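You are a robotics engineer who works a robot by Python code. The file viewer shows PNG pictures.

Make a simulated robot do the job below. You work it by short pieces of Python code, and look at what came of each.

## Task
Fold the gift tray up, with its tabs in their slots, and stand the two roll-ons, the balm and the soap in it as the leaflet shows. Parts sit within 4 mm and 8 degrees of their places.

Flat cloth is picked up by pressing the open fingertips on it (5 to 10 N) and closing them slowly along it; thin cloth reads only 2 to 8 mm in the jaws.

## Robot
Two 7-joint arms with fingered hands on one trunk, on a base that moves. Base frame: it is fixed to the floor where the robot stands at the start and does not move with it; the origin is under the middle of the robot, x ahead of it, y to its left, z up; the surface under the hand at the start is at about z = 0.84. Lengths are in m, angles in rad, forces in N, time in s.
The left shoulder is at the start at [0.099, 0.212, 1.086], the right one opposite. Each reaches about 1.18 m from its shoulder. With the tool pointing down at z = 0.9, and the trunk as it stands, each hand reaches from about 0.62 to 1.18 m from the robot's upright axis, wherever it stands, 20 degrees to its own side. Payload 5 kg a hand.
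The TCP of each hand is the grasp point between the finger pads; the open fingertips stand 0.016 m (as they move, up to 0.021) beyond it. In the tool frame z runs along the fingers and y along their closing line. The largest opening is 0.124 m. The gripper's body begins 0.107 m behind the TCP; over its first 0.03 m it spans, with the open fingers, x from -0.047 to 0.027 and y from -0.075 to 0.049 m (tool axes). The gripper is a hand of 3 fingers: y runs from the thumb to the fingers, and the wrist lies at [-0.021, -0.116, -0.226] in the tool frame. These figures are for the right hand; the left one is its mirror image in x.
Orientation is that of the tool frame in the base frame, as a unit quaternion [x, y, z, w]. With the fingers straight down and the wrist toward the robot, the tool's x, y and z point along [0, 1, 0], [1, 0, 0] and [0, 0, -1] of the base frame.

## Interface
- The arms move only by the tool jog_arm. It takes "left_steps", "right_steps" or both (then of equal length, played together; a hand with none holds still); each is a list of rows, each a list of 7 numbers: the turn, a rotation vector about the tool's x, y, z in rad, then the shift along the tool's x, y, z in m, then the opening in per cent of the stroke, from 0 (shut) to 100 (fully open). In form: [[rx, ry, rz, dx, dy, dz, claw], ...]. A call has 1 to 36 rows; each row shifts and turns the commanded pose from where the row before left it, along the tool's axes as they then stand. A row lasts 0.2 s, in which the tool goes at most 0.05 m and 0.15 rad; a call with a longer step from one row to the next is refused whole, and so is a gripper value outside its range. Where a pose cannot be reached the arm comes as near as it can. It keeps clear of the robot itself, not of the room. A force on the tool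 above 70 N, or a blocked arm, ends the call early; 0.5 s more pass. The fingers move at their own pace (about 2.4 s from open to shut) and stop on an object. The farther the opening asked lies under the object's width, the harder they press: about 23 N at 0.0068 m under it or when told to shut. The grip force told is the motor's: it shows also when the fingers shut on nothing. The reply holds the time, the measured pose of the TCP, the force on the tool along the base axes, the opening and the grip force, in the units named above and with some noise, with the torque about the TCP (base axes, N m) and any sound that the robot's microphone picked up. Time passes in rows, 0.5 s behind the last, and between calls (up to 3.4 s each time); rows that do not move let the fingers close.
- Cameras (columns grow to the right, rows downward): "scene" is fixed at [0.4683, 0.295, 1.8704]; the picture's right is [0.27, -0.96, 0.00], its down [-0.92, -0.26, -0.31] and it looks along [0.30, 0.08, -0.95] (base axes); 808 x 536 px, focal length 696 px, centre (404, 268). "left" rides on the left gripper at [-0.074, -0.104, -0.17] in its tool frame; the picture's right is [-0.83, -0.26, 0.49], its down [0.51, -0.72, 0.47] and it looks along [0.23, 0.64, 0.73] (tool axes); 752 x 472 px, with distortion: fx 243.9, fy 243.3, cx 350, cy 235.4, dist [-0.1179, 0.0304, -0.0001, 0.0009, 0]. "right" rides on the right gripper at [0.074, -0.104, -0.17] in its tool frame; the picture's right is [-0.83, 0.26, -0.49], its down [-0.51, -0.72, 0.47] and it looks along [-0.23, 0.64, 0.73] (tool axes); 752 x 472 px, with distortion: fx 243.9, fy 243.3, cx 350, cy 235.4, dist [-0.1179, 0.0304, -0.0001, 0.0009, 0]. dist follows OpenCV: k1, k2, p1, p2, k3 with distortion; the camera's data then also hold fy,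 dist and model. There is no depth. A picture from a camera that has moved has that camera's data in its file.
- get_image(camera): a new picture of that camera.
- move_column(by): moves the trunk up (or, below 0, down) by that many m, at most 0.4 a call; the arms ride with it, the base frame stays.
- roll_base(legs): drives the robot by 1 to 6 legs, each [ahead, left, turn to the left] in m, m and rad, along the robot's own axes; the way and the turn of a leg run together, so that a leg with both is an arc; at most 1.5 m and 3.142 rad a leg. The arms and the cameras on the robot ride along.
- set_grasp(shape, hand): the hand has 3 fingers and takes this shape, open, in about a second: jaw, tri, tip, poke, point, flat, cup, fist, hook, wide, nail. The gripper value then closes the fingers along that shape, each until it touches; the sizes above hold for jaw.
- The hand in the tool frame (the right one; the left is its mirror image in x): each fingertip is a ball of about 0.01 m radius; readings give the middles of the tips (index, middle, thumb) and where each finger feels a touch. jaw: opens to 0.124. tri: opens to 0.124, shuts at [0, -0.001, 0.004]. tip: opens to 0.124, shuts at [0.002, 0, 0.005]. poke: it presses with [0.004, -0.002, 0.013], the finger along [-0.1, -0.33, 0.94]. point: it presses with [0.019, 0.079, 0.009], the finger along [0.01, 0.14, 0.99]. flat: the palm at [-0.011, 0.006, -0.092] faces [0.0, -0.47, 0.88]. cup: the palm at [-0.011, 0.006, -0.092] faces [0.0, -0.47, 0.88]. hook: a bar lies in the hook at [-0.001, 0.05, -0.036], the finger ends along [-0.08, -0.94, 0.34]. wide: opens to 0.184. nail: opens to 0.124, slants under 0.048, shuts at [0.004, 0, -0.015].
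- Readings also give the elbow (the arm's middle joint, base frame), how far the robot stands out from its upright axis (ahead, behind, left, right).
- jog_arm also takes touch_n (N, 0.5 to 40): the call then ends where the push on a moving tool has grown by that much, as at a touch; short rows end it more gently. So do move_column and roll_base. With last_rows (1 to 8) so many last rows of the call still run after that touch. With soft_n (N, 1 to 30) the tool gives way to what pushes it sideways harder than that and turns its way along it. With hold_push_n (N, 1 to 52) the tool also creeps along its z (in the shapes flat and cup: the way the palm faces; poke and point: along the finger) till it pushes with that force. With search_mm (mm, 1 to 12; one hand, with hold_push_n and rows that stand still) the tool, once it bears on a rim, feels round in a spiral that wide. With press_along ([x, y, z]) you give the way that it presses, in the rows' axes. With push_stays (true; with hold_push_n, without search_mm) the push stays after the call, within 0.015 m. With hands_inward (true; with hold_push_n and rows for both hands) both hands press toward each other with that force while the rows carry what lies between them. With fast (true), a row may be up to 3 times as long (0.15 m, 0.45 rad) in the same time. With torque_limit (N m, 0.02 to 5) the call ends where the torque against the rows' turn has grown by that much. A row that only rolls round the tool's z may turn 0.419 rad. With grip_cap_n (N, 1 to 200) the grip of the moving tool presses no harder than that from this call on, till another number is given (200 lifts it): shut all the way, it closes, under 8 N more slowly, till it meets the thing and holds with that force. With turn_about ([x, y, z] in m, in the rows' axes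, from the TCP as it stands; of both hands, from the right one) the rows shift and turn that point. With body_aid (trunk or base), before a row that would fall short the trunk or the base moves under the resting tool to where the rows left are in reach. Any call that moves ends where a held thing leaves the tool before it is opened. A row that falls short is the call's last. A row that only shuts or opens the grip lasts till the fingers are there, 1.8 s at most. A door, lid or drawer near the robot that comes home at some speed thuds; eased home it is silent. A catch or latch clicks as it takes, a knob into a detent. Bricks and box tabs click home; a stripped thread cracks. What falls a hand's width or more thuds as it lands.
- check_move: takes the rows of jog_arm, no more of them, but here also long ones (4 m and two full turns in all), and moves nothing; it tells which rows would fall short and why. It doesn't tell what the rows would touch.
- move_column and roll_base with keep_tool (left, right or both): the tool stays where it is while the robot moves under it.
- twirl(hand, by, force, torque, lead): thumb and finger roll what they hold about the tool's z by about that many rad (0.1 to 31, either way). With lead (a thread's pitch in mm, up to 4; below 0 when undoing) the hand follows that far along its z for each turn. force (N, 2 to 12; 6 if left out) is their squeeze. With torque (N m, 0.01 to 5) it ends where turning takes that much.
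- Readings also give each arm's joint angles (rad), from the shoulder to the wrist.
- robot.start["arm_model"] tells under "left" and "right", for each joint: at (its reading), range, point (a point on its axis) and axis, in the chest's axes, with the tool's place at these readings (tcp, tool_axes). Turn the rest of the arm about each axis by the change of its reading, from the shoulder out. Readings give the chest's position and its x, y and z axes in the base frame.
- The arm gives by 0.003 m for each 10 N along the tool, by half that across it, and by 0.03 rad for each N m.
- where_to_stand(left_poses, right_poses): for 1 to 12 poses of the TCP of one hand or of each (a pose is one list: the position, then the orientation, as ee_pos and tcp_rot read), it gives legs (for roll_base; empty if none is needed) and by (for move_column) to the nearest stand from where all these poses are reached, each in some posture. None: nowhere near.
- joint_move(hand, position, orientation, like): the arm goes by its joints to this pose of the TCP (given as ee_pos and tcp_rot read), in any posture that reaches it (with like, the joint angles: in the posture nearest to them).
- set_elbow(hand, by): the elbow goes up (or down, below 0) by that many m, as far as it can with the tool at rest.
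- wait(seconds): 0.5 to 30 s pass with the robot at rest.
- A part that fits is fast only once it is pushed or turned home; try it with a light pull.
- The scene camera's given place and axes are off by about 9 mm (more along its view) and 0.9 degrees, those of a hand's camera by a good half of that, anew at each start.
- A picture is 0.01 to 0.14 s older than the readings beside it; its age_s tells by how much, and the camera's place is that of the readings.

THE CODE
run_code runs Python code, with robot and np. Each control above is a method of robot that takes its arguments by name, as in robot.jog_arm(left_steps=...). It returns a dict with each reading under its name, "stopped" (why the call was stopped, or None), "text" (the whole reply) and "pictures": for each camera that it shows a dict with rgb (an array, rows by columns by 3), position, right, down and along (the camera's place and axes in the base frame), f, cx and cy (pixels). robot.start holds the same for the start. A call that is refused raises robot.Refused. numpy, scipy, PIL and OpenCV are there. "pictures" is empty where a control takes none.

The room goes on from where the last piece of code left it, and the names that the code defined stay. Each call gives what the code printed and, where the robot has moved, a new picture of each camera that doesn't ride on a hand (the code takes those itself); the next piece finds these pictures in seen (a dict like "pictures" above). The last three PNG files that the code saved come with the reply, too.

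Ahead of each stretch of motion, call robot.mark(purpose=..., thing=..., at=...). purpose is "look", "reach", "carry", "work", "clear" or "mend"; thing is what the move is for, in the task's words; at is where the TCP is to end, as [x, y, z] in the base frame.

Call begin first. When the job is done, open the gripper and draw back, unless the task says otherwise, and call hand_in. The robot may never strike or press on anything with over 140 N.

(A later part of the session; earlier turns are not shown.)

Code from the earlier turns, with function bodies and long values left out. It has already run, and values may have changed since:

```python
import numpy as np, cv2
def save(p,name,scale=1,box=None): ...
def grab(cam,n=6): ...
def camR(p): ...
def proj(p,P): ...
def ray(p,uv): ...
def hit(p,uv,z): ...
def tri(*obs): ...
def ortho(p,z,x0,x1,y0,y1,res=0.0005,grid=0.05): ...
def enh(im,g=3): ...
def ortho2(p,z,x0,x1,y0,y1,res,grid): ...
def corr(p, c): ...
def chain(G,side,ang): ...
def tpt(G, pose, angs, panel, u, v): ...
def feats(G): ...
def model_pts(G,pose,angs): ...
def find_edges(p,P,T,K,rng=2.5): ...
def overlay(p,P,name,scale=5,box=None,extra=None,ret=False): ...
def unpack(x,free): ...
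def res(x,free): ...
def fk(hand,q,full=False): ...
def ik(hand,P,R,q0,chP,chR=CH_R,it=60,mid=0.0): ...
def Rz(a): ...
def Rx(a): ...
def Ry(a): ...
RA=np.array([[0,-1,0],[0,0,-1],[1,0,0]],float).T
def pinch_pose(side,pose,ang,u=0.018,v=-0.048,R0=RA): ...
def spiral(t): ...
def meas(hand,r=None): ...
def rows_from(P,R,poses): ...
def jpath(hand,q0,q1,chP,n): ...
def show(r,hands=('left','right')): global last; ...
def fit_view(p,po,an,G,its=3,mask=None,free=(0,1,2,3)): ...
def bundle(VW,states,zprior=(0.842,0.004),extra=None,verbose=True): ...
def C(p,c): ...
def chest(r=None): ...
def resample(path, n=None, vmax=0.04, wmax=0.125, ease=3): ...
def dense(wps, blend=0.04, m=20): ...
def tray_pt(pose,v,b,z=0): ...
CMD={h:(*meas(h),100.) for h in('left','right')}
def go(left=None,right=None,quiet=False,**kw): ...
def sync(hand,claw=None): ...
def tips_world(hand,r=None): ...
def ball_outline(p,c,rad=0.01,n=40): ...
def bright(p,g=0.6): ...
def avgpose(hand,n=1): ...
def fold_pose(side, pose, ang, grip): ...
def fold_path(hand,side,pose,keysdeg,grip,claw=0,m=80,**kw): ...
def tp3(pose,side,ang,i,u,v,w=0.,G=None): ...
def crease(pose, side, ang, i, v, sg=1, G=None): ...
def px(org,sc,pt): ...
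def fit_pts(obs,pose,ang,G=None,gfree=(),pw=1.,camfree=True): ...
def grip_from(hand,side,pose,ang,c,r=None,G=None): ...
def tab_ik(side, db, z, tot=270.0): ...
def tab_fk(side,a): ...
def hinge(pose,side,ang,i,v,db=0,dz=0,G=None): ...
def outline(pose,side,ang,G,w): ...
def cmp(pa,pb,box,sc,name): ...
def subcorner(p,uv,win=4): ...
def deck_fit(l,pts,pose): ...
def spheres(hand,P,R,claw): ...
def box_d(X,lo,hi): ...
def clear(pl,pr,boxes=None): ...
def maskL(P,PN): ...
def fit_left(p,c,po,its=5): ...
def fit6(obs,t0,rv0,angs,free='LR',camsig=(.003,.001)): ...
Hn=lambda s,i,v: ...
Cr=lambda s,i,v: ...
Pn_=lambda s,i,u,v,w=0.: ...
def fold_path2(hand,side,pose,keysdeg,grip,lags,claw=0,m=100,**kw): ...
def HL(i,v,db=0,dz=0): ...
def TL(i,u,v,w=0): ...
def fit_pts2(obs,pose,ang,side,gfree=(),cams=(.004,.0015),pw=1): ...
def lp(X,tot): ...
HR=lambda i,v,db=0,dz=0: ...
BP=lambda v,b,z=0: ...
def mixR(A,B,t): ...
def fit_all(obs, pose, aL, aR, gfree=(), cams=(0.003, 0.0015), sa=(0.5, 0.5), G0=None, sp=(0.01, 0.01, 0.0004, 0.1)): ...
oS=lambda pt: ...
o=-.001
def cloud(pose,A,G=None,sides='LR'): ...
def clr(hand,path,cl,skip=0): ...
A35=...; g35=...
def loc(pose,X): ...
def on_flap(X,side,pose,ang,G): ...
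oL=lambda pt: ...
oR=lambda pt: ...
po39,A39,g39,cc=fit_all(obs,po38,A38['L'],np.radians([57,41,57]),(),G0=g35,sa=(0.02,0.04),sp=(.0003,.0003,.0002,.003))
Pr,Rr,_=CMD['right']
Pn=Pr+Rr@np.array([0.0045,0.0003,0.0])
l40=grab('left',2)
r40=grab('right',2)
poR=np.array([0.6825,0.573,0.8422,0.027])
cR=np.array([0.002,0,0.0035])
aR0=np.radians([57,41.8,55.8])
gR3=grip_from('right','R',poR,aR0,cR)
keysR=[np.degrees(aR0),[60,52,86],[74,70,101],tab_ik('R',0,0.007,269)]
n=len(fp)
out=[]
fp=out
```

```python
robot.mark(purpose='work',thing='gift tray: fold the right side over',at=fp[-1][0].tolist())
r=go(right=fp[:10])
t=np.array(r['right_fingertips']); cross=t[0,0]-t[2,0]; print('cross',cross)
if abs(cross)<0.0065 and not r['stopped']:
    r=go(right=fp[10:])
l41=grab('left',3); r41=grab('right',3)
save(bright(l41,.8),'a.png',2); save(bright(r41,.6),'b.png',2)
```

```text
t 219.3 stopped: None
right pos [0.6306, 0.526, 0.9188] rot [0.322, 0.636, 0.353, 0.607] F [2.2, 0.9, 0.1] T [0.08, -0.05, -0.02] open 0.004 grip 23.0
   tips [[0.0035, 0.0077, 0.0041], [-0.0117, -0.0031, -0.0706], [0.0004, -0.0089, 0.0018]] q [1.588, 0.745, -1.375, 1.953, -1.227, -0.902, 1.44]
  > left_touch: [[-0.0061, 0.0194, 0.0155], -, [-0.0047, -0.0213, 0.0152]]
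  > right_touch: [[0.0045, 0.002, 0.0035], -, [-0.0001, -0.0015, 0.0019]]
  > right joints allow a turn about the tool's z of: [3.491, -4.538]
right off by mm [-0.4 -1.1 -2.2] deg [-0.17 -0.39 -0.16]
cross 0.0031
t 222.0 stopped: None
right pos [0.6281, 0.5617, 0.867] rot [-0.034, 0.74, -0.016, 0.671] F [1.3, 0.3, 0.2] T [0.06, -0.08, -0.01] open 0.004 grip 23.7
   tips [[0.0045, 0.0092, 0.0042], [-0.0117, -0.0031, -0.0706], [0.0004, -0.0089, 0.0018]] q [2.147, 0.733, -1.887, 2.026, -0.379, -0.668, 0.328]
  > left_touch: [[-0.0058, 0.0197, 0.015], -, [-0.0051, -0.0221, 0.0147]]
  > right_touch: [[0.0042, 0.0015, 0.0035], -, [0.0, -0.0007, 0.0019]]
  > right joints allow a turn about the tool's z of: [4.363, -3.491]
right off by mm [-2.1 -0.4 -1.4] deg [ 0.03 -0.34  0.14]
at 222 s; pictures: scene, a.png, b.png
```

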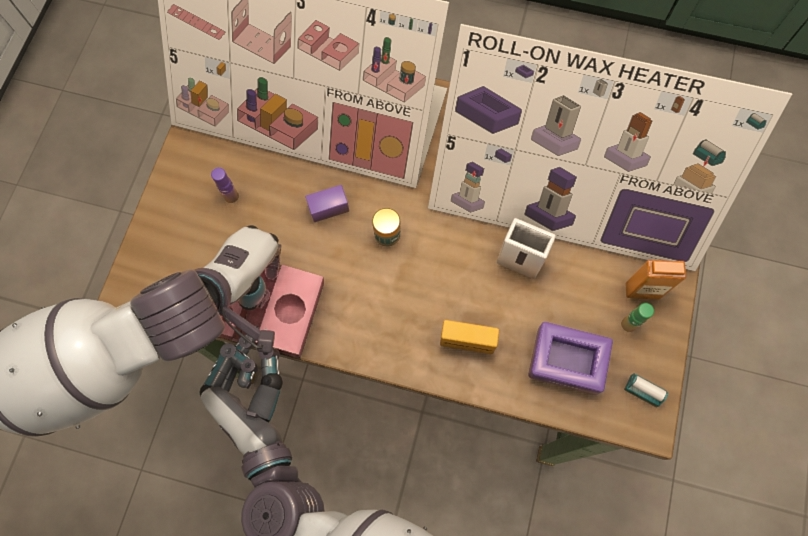

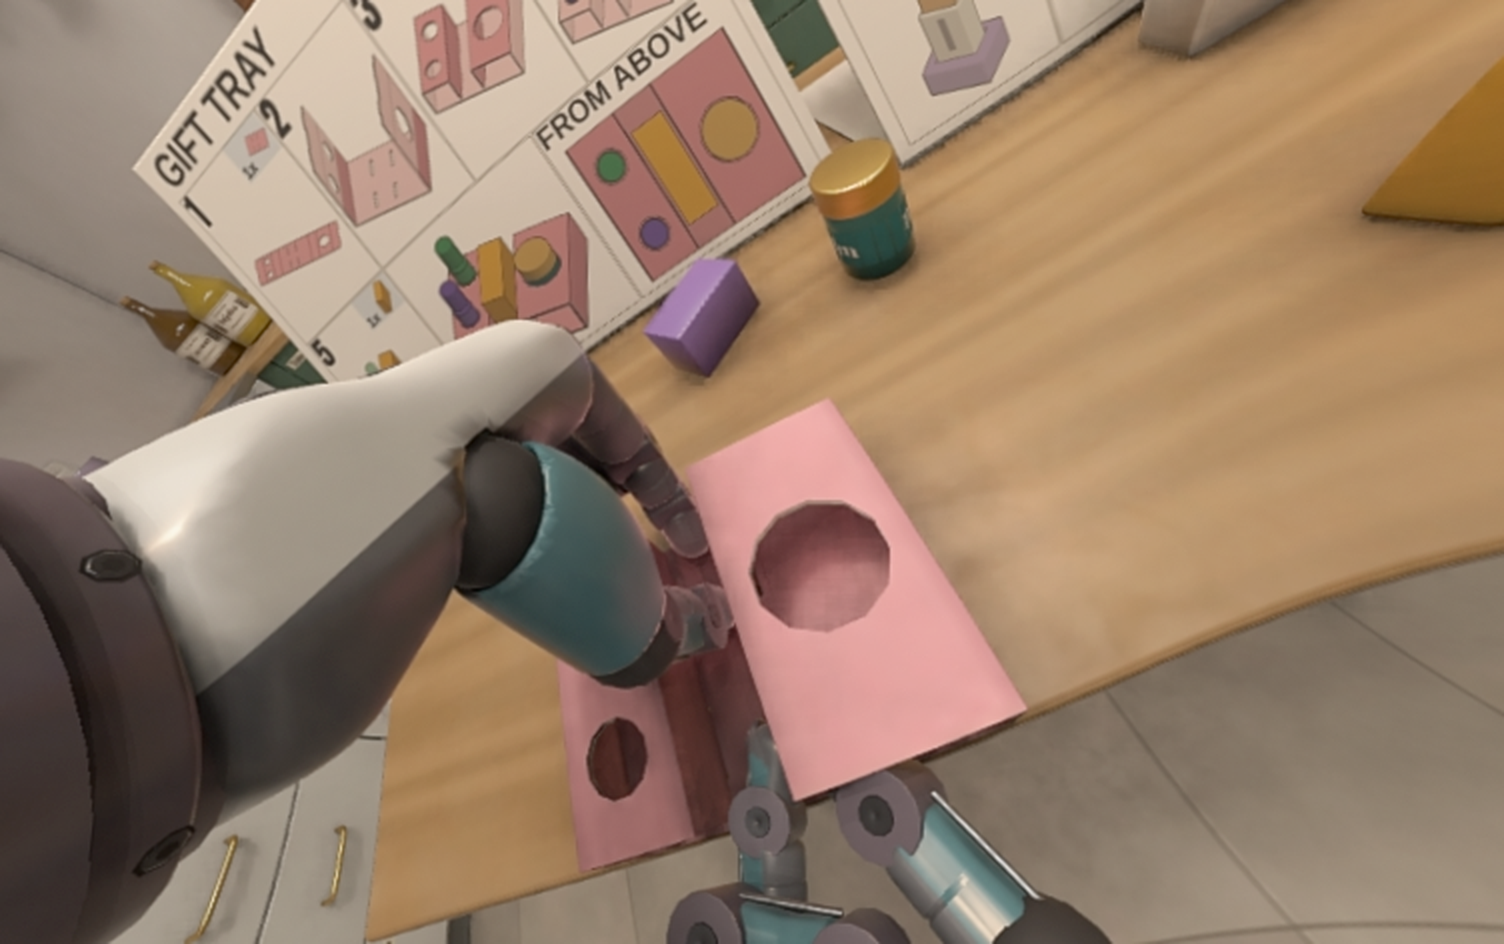

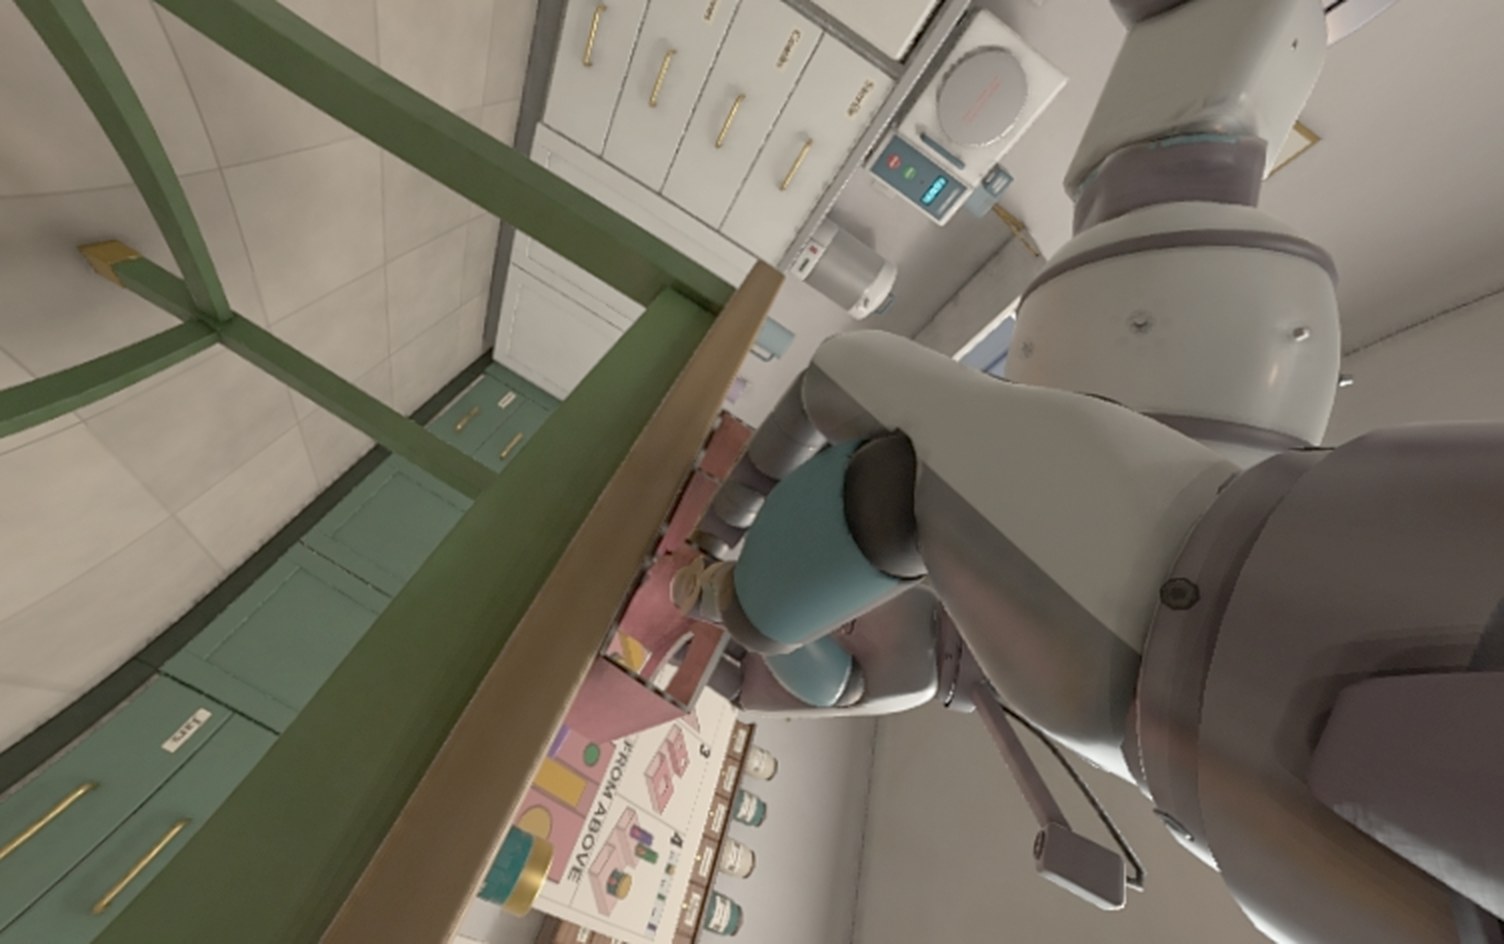

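```python
save(bright(l41,.7),'a.png',5,(270,190,530,445)); save(bright(r41,.55),'b.png',8,(265,195,400,380))
```

```text
at 222 s; pictures: a.png, b.png
```

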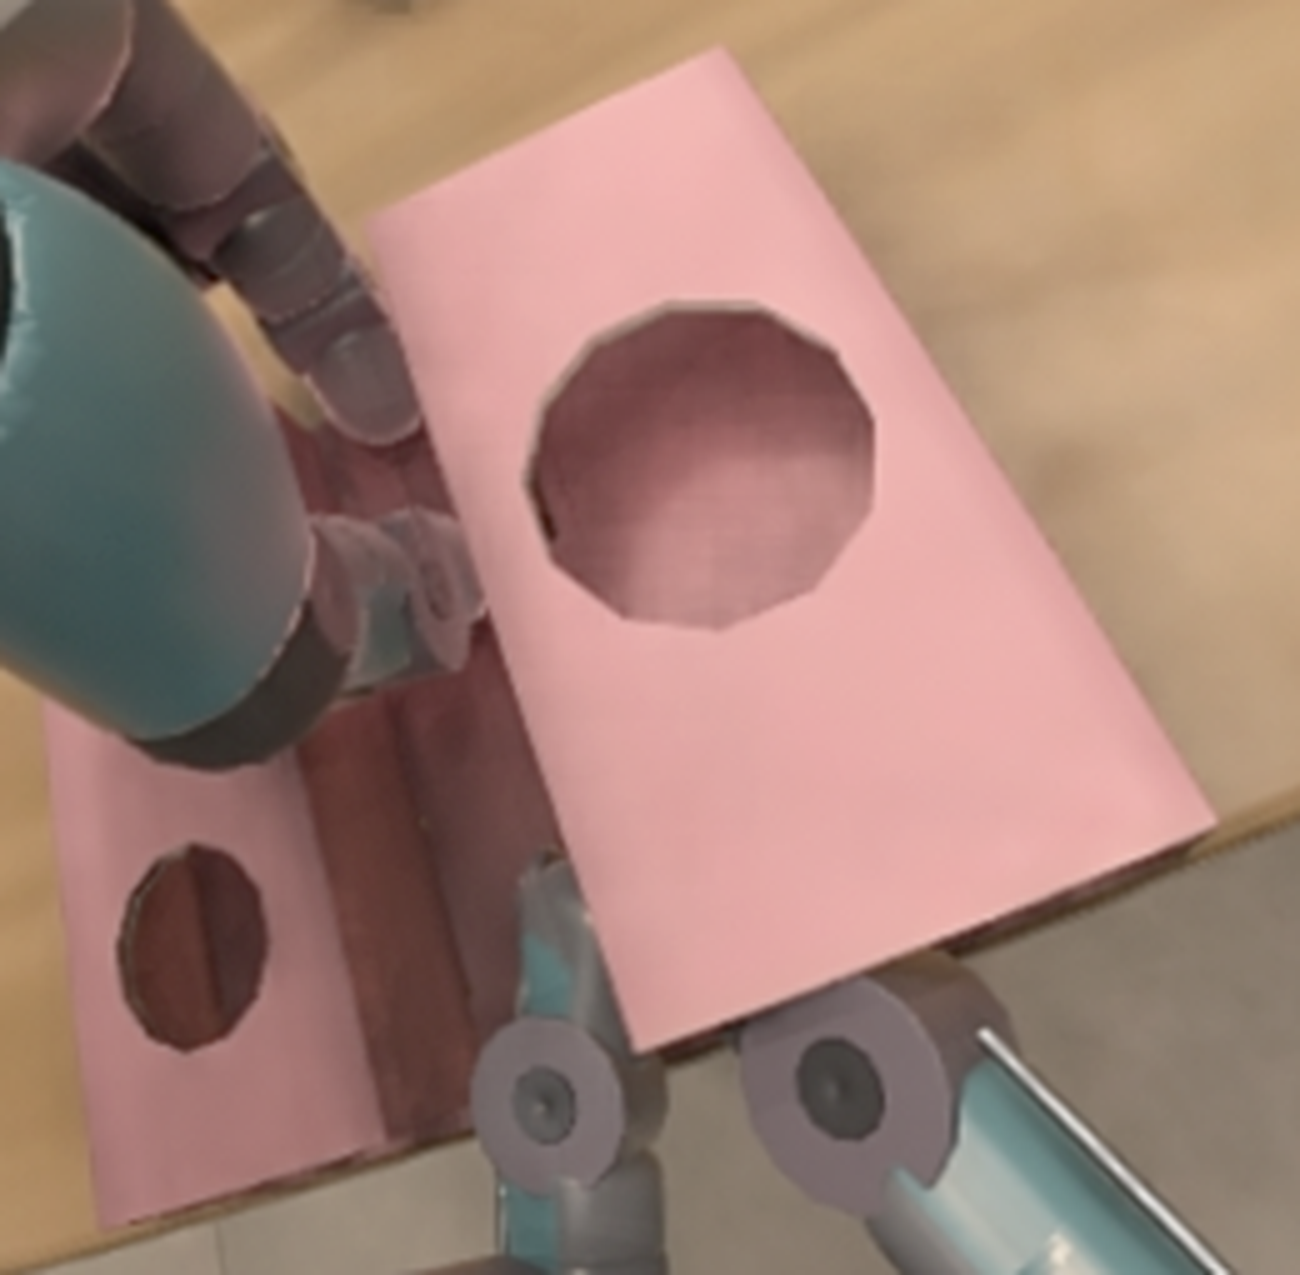

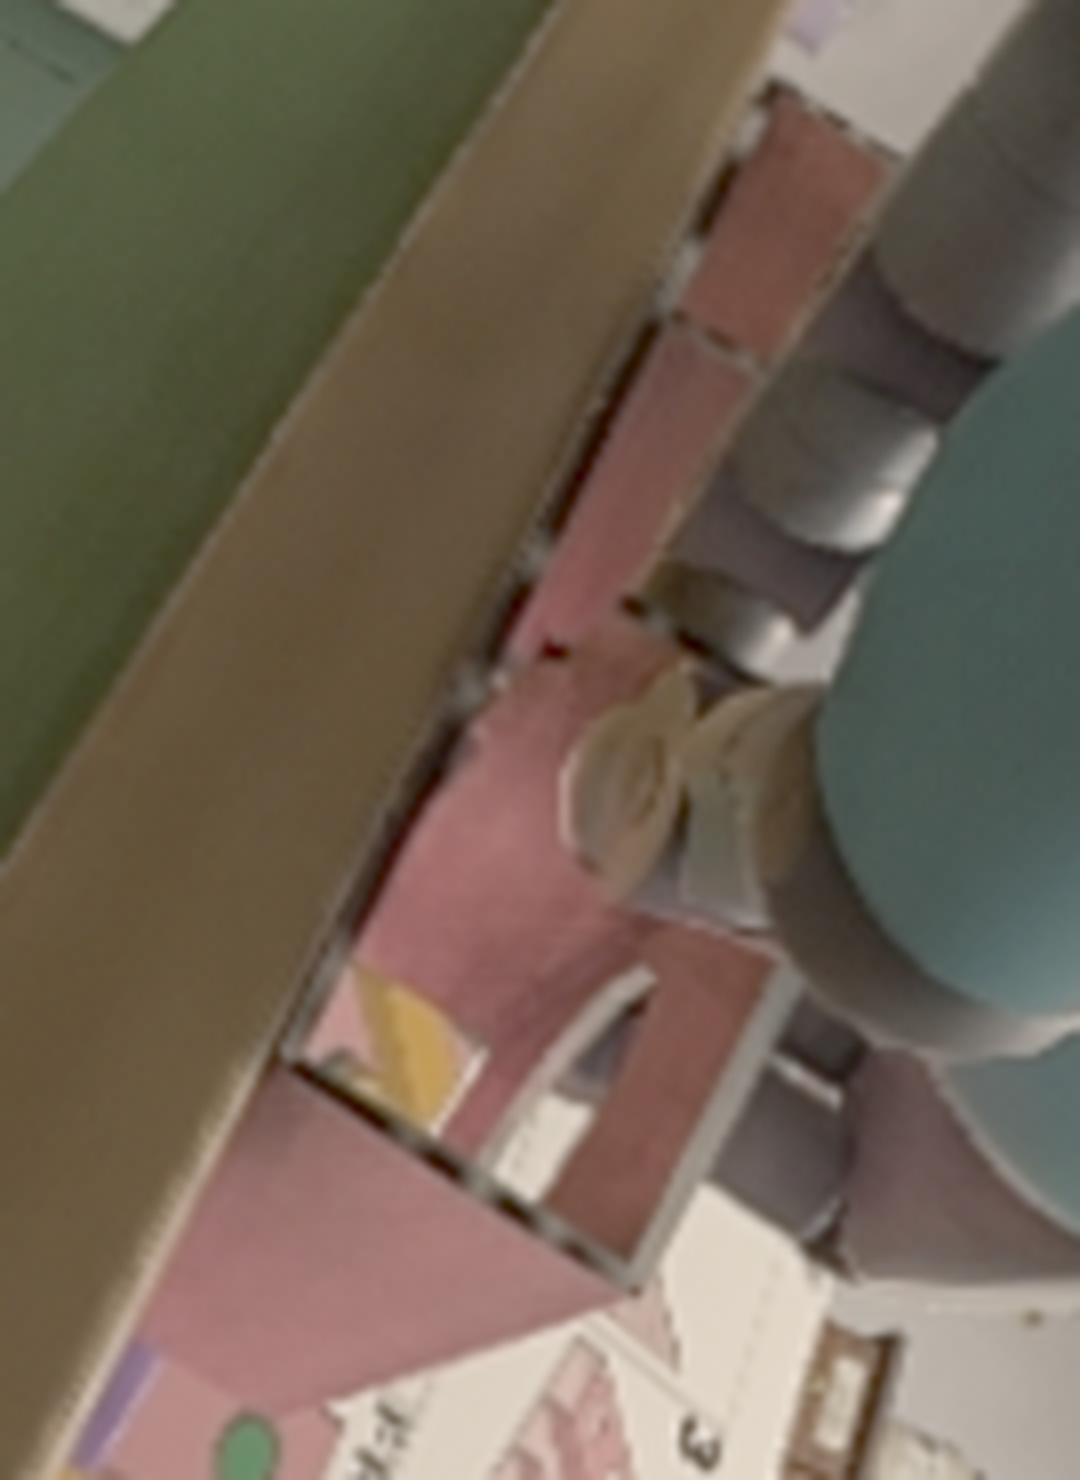

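```python
pl=C(l41,'left'); pr=C(r41,'right'); oL=lambda pt:px((270,190),5,pt); oR=lambda pt:px((265,195),8,pt)
obs=[(pl,oL(a),b) for a,b in [((100,1230),('L',1,0,-.06,o)),((193,948),('L',1,'cL',-.03,o)),((385,1143),('L',1,'dL',-.06,o)),
  ((723,43),('R',1,0,.06,o)),((366,217),('R',1,'dR',.06,o)),((1217,822),('R',1,0,-.06,o)),((635,1054),('R',1,'dR',-.06,o)),((700,462),('R',1,'cR',0,o))]]
obs+=[(pr,oR(a),b) for a,b in [((770,90),('L',0,0,-.06,0)),((678,318),('L',2,'fL',-.057,0)),((288,1058),('R',0,0,-.06,0)),((632,1284),('R',1,0,-.06,0)),((622,603),('R',2,'fR',-.057,0)),((550,650),('R',2,.037,-.0415,0))]]
po41,A41,g41,cc=fit_all(obs,poR,A35['L'],np.radians([89,82,97]),(),G0=g35,sa=(0.02,0.3),sp=(.003,.003,.0003,.03))
print(grip_from('right','R',po41,A41['R'],cR,G=g41))
print(on_flap(tips_world('right'),'R',po41,A41['R'],g41).round(4))
overlay(bright(cc[1],.55),np.vstack([outline(po41,'R',A41['R'],g41,0)]),'b.png',8,(265,195,400,380))
overlay(bright(cc[0],.6),np.vstack([outline(po41,'R',A41['R'],g41,-.001)]),'a.png',5,(270,190,530,445))
```

```text
pose [0.6788 0.574  0.8422 0.0062] +- [0.0012 0.0012 0.0003 0.0034]
L [92.8 88.3 94.5] +- [0.7 0.8 1. ] sum 275.5 tab db,z [-1.1 -1.4] crease3 [25.6 35. ]
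R [84.9 86.1 95. ] +- [0.8 0.8 1. ] sum 266.1 tab db,z [-1.   7.4] crease3 [-12.8  44.6]
{}
[[0.5, 0.2], [-0.2, -0.6], [-0.5, 0.3], [0.1, 0.6], [-0.3, -0.0], [0.1, 1.1], [1.0, -0.4], [-0.9, -1.7], [0.5, -0.2], [-0.9, -0.1], [0.7, 0.7], [-0.3, -0.3], [0.1, -0.0], [-0.2, -0.1]]
[[-0.0007  0.0003 -0.0004 -0.0001 -0.0008 -0.0004]
 [-0.0013  0.001   0.001  -0.0001  0.0002  0.0004]]
u,v,w [ 0.0221 -0.0475  0.0007] tool vs flap deg [-0.9  5.6 -8. ]
{'u': np.float64(0.022108787816652938), 'v': np.float64(-0.04751072912512031), 'c': array([0.00189686, 0.00073239, 0.00350666]), 'a': np.float64(-0.13933771412686863)}
[[ 0.0259 -0.0473 -0.008 ]
 [ 0.0008 -0.1198  0.0026]
 [ 0.0191 -0.0488  0.0093]]
at 222 s; pictures: b.png, a.png
```

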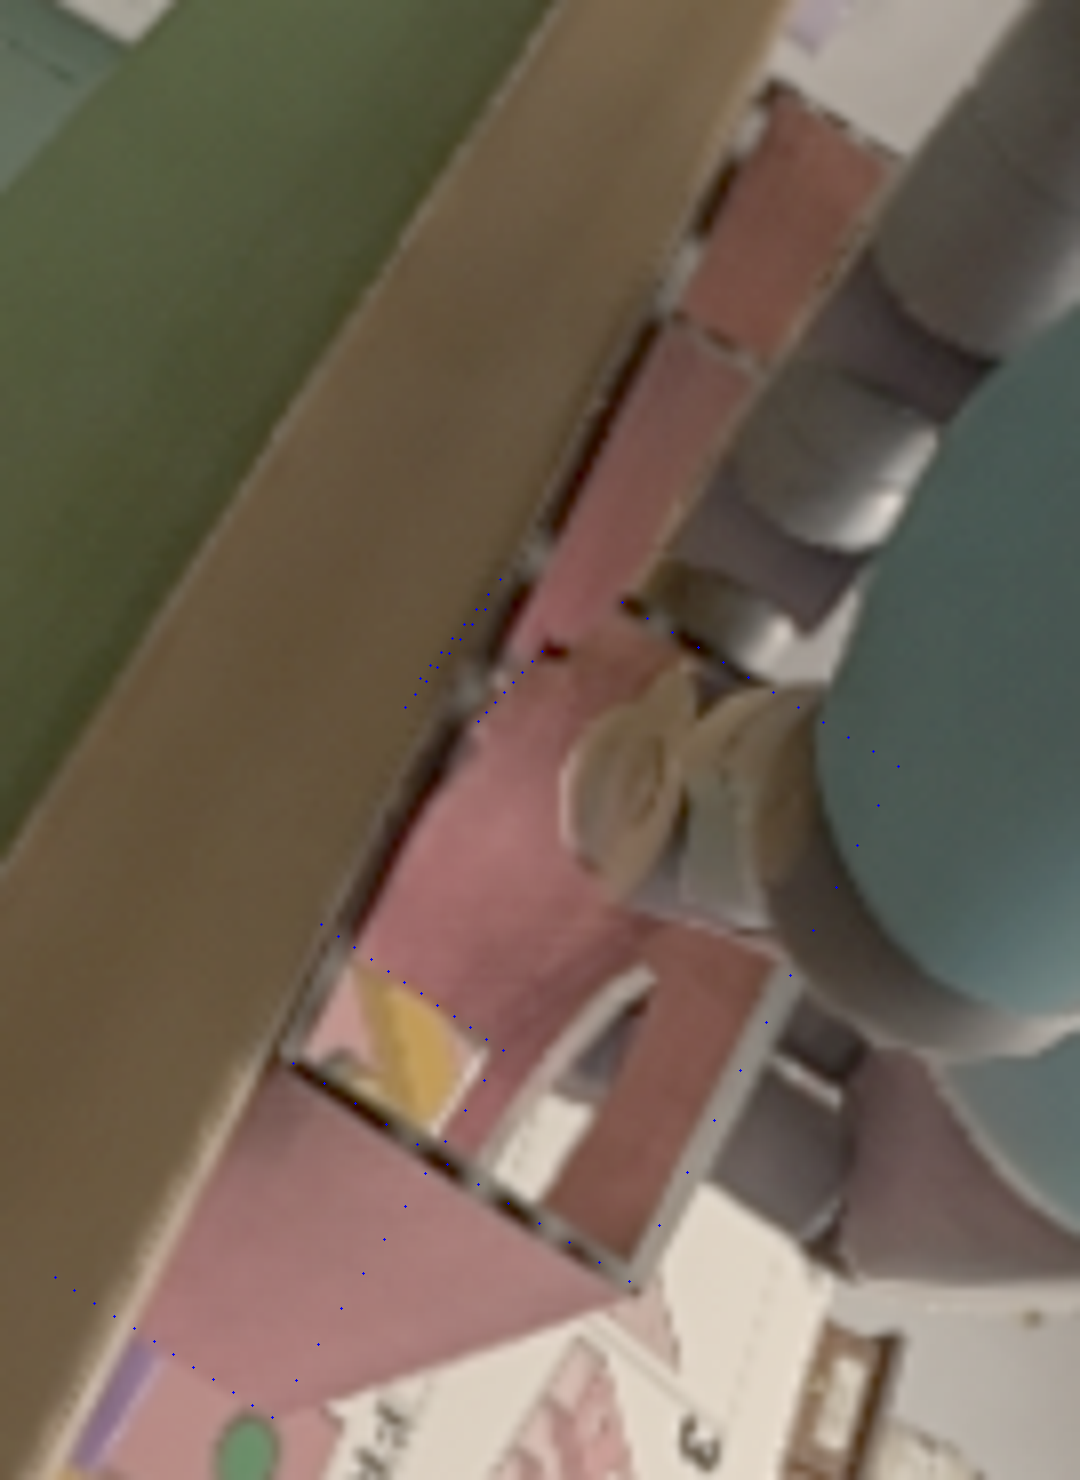

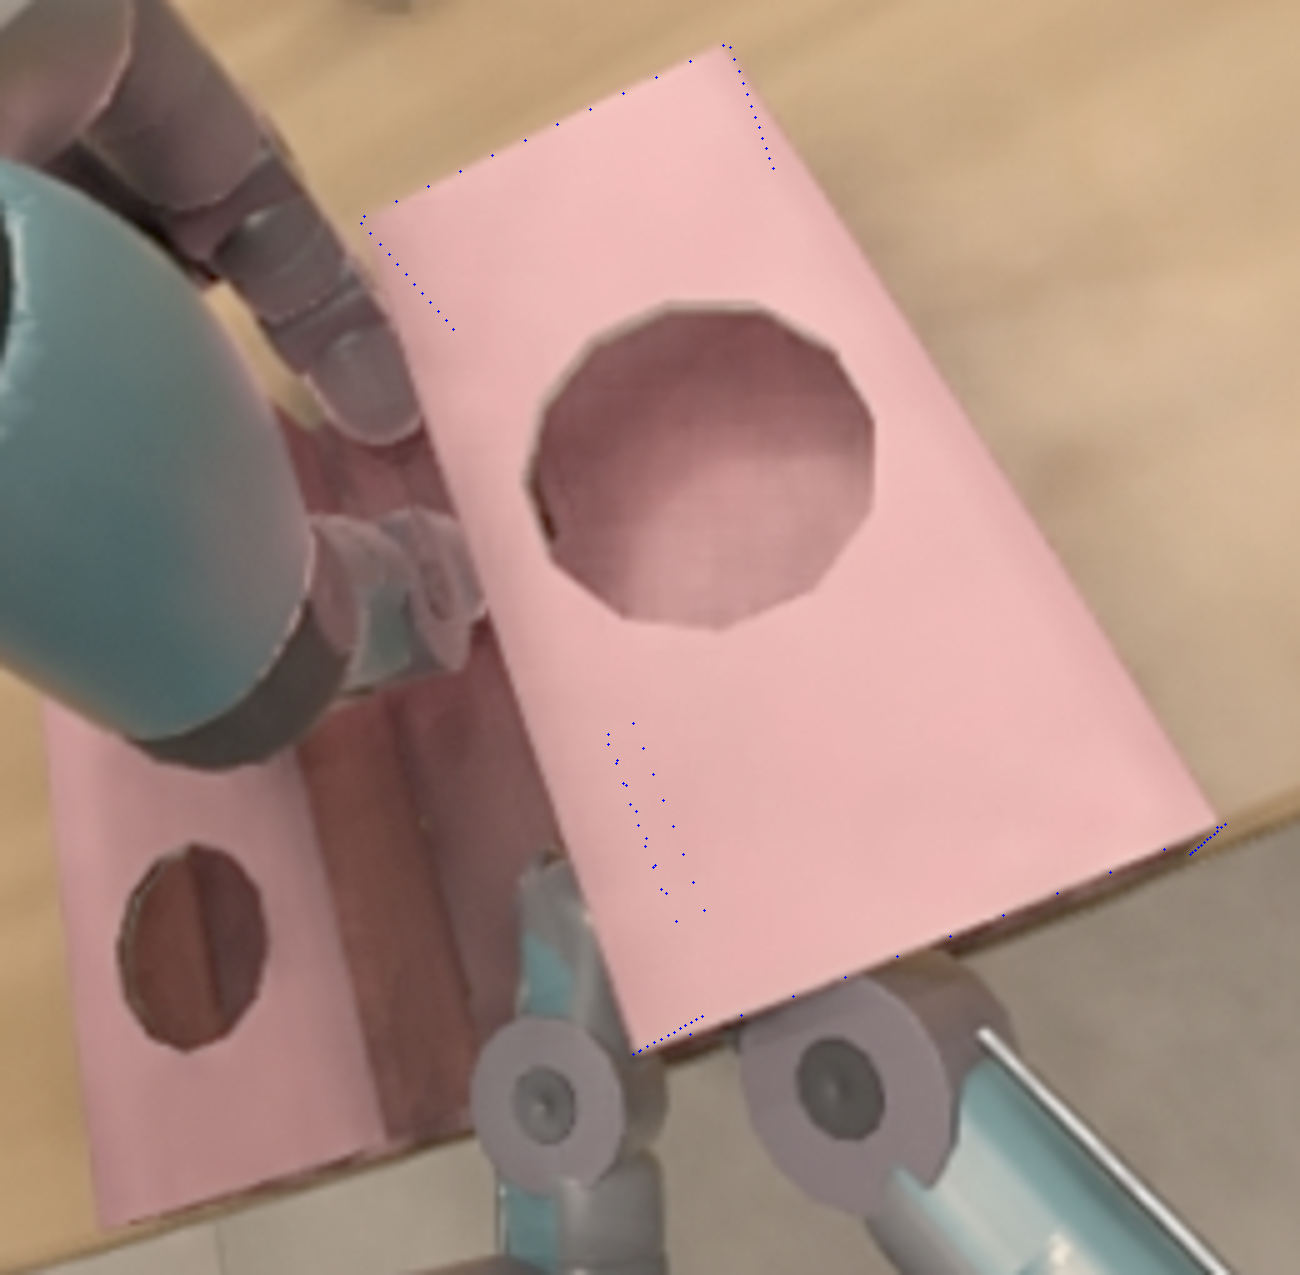

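```python
yawR=0.012
def rp(X,tot,yw=None,claw=0):
    R=Rz(yawR if yw is None else yw)@Rx(-np.radians(tot))@RA@Ry(np.radians(6)); return (X-R@cR,R,claw)
P0,R0,_=CMD['right']; X0=P0+R0@cR
path=[rp(X0+np.array([0.0005,0.0019,-0.0045])*t,274-8.5*t,0.027-0.015*t) for t in (0.2,0.45,0.7,0.9,1)]
robot.mark(purpose='work',thing='gift tray: right tabs into their slots',at=path[-1][0].tolist())
r=go(right=path)
l42=grab('left',3); r42=grab('right',3)
save(bright(l42,.7),'a.png',5,(270,190,530,445)); save(bright(r42,.55),'b.png',8,(265,195,400,380))
```

```text
t 223.3 stopped: None
right pos [0.6286, 0.5623, 0.8635] rot [0.019, 0.742, 0.033, 0.669] F [-1.3, -1.2, -0.2] T [0.06, -0.07, 0.05] open 0.004 grip 23.1
   tips [[0.0043, 0.008, 0.0043], [-0.0117, -0.0031, -0.0706], [0.0004, -0.0089, 0.0018]] q [2.033, 0.747, -1.796, 2.011, -0.524, -0.674, 0.478]
  > left_touch: [[-0.0058, 0.0198, 0.0144], -, [-0.0052, -0.0226, 0.0147]]
  > right_touch: [[0.0039, 0.0017, 0.004], -, [0.0, -0.0015, 0.0017]]
  > right joints allow a turn about the tool's z of: [4.189, -3.665]
right off by mm [-2.1 -1.4 -0.4] deg [-0.23 -0.11  0.22]
at 223 s; pictures: scene, a.png, b.png
```

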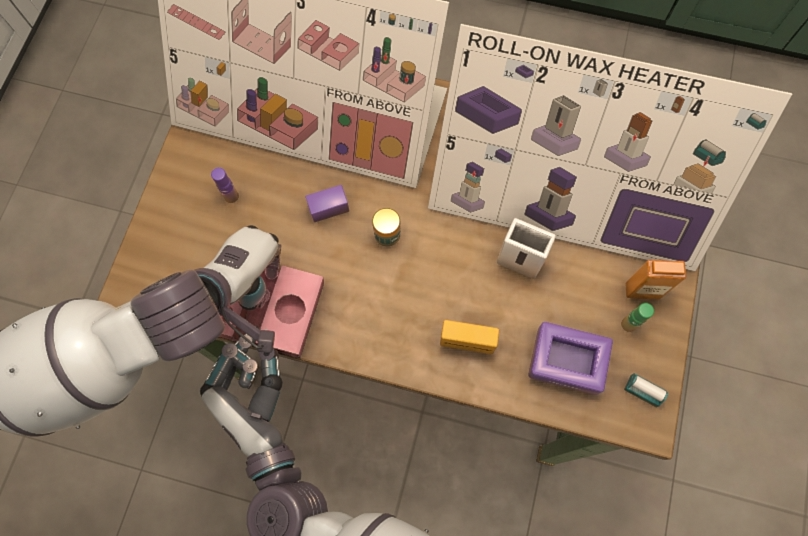

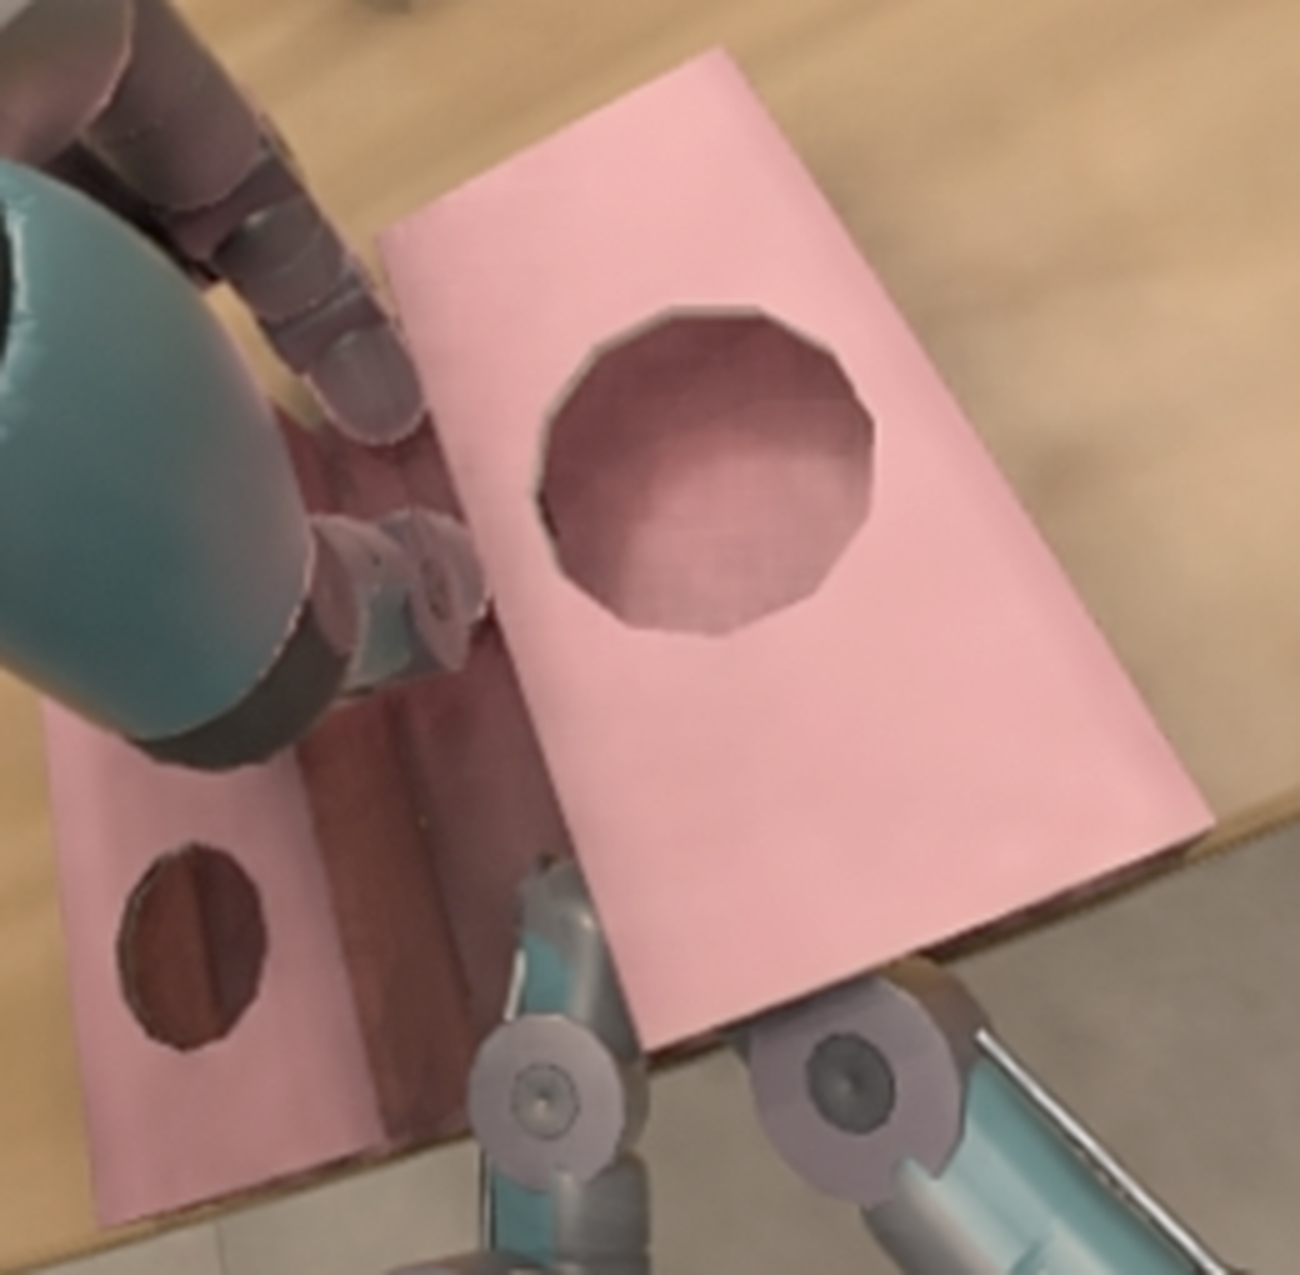

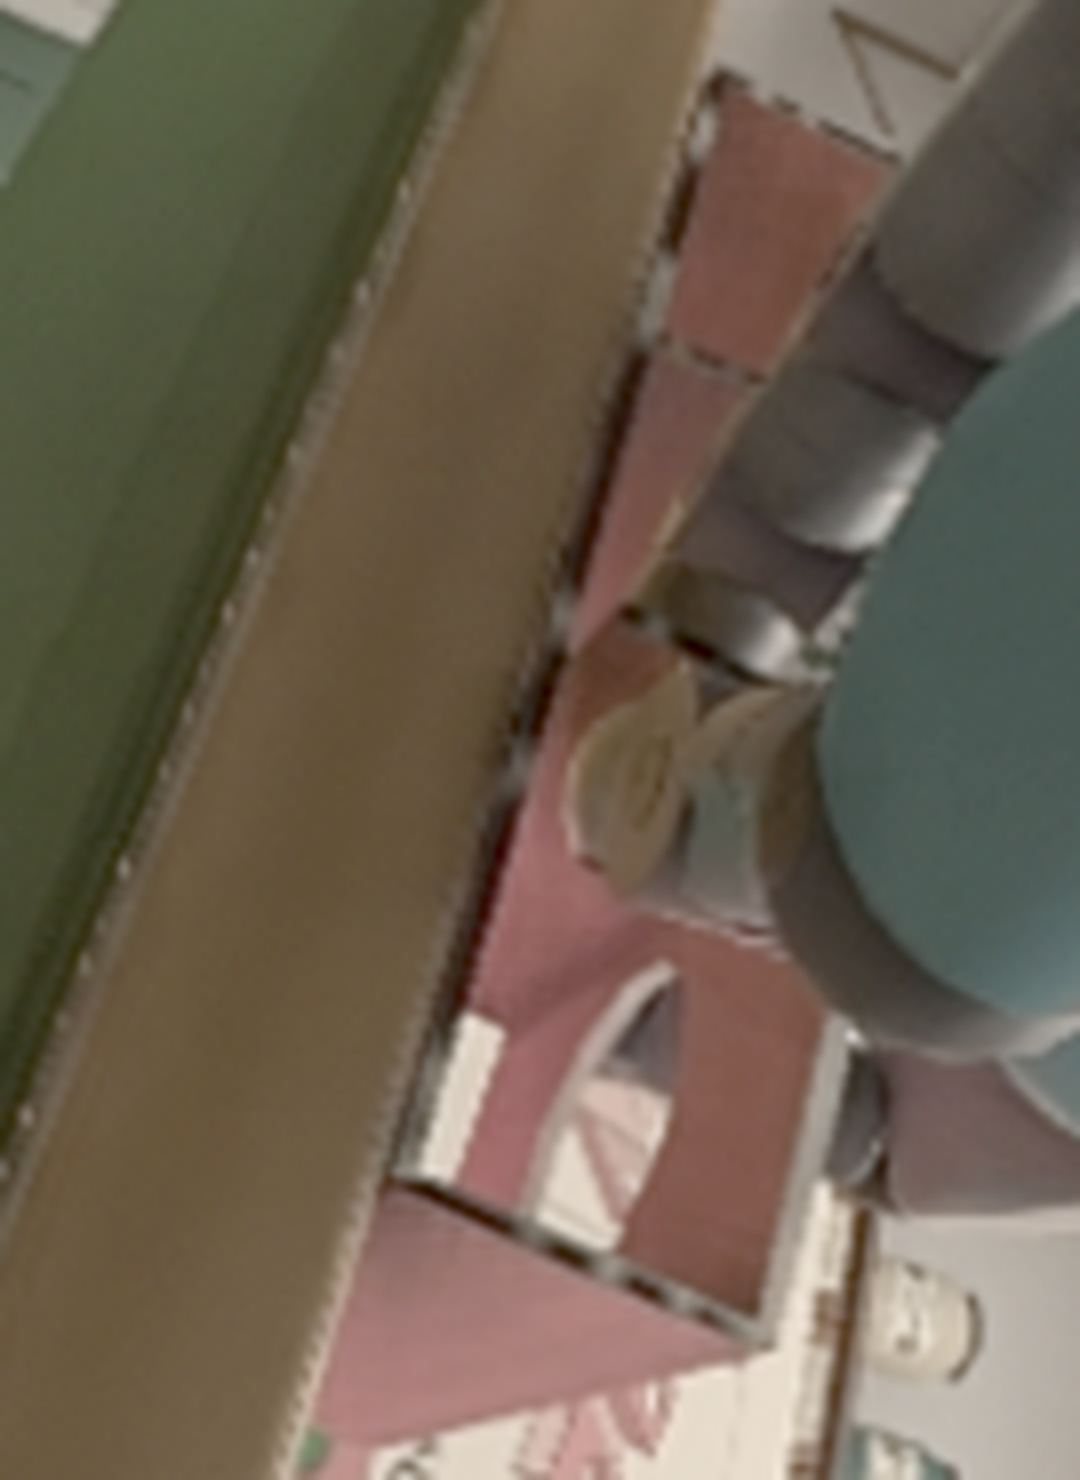

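```python
pl=C(l42,'left'); pr=C(r42,'right')
obs=[(pl,oL(a),b) for a,b in [((100,1229),('L',1,0,-.06,o)),((192,947),('L',1,'cL',-.03,o)),((384,1143),('L',1,'dL',-.06,o)),
  ((722,44),('R',1,0,.06,o)),((373,237),('R',1,'dR',.06,o)),((1215,822),('R',1,0,-.06,o)),((645,1054),('R',1,'dR',-.06,o))]]
obs+=[(pr,oR(a),b) for a,b in [((720,78),('L',0,0,-.06,0)),((662,345),('L',2,'fL',-.057,0)),((395,1180),('R',0,0,-.06,0)),((765,1338),('R',1,0,-.06,0)),((620,610),('R',2,'fR',-.057,0))]]
po42,A42,g42,cc=fit_all(obs,po41,A41['L'],np.radians([87,86,95]),(),G0=g35,sa=(0.02,0.3),sp=(.001,.001,.0003,.01))
print(grip_from('right','R',po42,A42['R'],cR,G=g42))
print(on_flap(tips_world('right'),'R',po42,A42['R'],g42).round(4), tips_world('right').round(4))
```

```text
pose [0.6787 0.5737 0.8422 0.0085] +- [0.0008 0.0008 0.0003 0.0032]
L [92.8 87.5 94.4] +- [0.7 0.8 1. ] sum 274.6 tab db,z [-0.5 -0.9] crease3 [25.5 35.5]
R [85.9 89.5 87.8] +- [0.7 0.8 1.2] sum 263.1 tab db,z [2. 3.] crease3 [-11.7  40. ]
{}
[[0.6, 0.5], [-0.1, -0.6], [-0.5, 0.3], [-0.4, 0.3], [0.0, -1.0], [-0.0, 0.7], [0.4, -0.7], [0.3, -0.1], [-0.6, -0.3], [1.3, 0.6], [-0.6, -0.3], [-0.2, -0.1]]
[[-0.0015  0.0004 -0.0001  0.0001 -0.0005 -0.0002]
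 [-0.0018  0.0009  0.001   0.0002 -0.0006  0.0006]]
u,v,w [ 0.021  -0.0469  0.0016] tool vs flap deg [-0.3  5.9 -2.6]
{'u': np.float64(0.02099628700171919), 'v': np.float64(-0.046945505774652466), 'c': array([0.00192556, 0.00162161, 0.0035045 ]), 'a': np.float64(-0.04569087361687614)}
[[ 0.0237 -0.0464 -0.0063]
 [-0.0004 -0.1192  0.0043]
 [ 0.0188 -0.0484  0.0104]] [[0.6323 0.5707 0.8594]
 [0.5597 0.5567 0.8821]
 [0.6305 0.5535 0.8623]]
at 223 s; pictures: none, as the robot has not moved
```

```python
P0,R0,_=CMD['right']; X0=P0+R0@cR
seq=[(-0.0006,0.0,268),(-0.0012,-0.0003,270.5),(-0.0012,-0.0009,271),(-0.0012,-0.0017,271),(-0.0012,-0.0025,271),(-0.001,-0.0033,270.5),(-0.0008,-0.0041,270),(-0.0006,-0.0049,269.5),(-0.0005,-0.0057,269),(-0.0005,-0.0063,269)]
path=[rp(X0+np.array([0,dy,dz]),t) for dy,dz,t in seq]
robot.mark(purpose='work',thing='gift tray: right tabs into their slots',at=path[-1][0].tolist())
r=go(right=path,touch_n=6)
l43=grab('left',3); r43=grab('right',3)
save(bright(l43,.7),'a.png',5,(270,190,530,445)); save(bright(r43,.55),'b.png',8,(265,195,400,380))
```

```text
t 225.6 stopped: None
right pos [0.6293, 0.5627, 0.8585] rot [0.0, 0.741, 0.01, 0.671] F [-2.8, -2.8, 2.4] T [0.04, -0.04, 0.02] open 0.004 grip 23.0
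   tips [[0.0043, 0.008, 0.0043], [-0.0117, -0.0031, -0.0706], [0.0, -0.0097, 0.0015]] q [2.061, 0.737, -1.826, 2.012, -0.471, -0.681, 0.408]
  > left_touch: [[-0.0061, 0.0193, 0.0164], -, [-0.0048, -0.0219, 0.0147]]
  > right_touch: [[0.0035, 0.0015, 0.0037], -, [0.0002, -0.0008, 0.0023]]
  > right joints allow a turn about the tool's z of: [4.363, -3.491]
  > heard: click, click
right off by mm [-1.4 -0.6  0.9] deg [-0.15 -0.33  0.08]
at 226 s; pictures: scene, a.png, b.png
```

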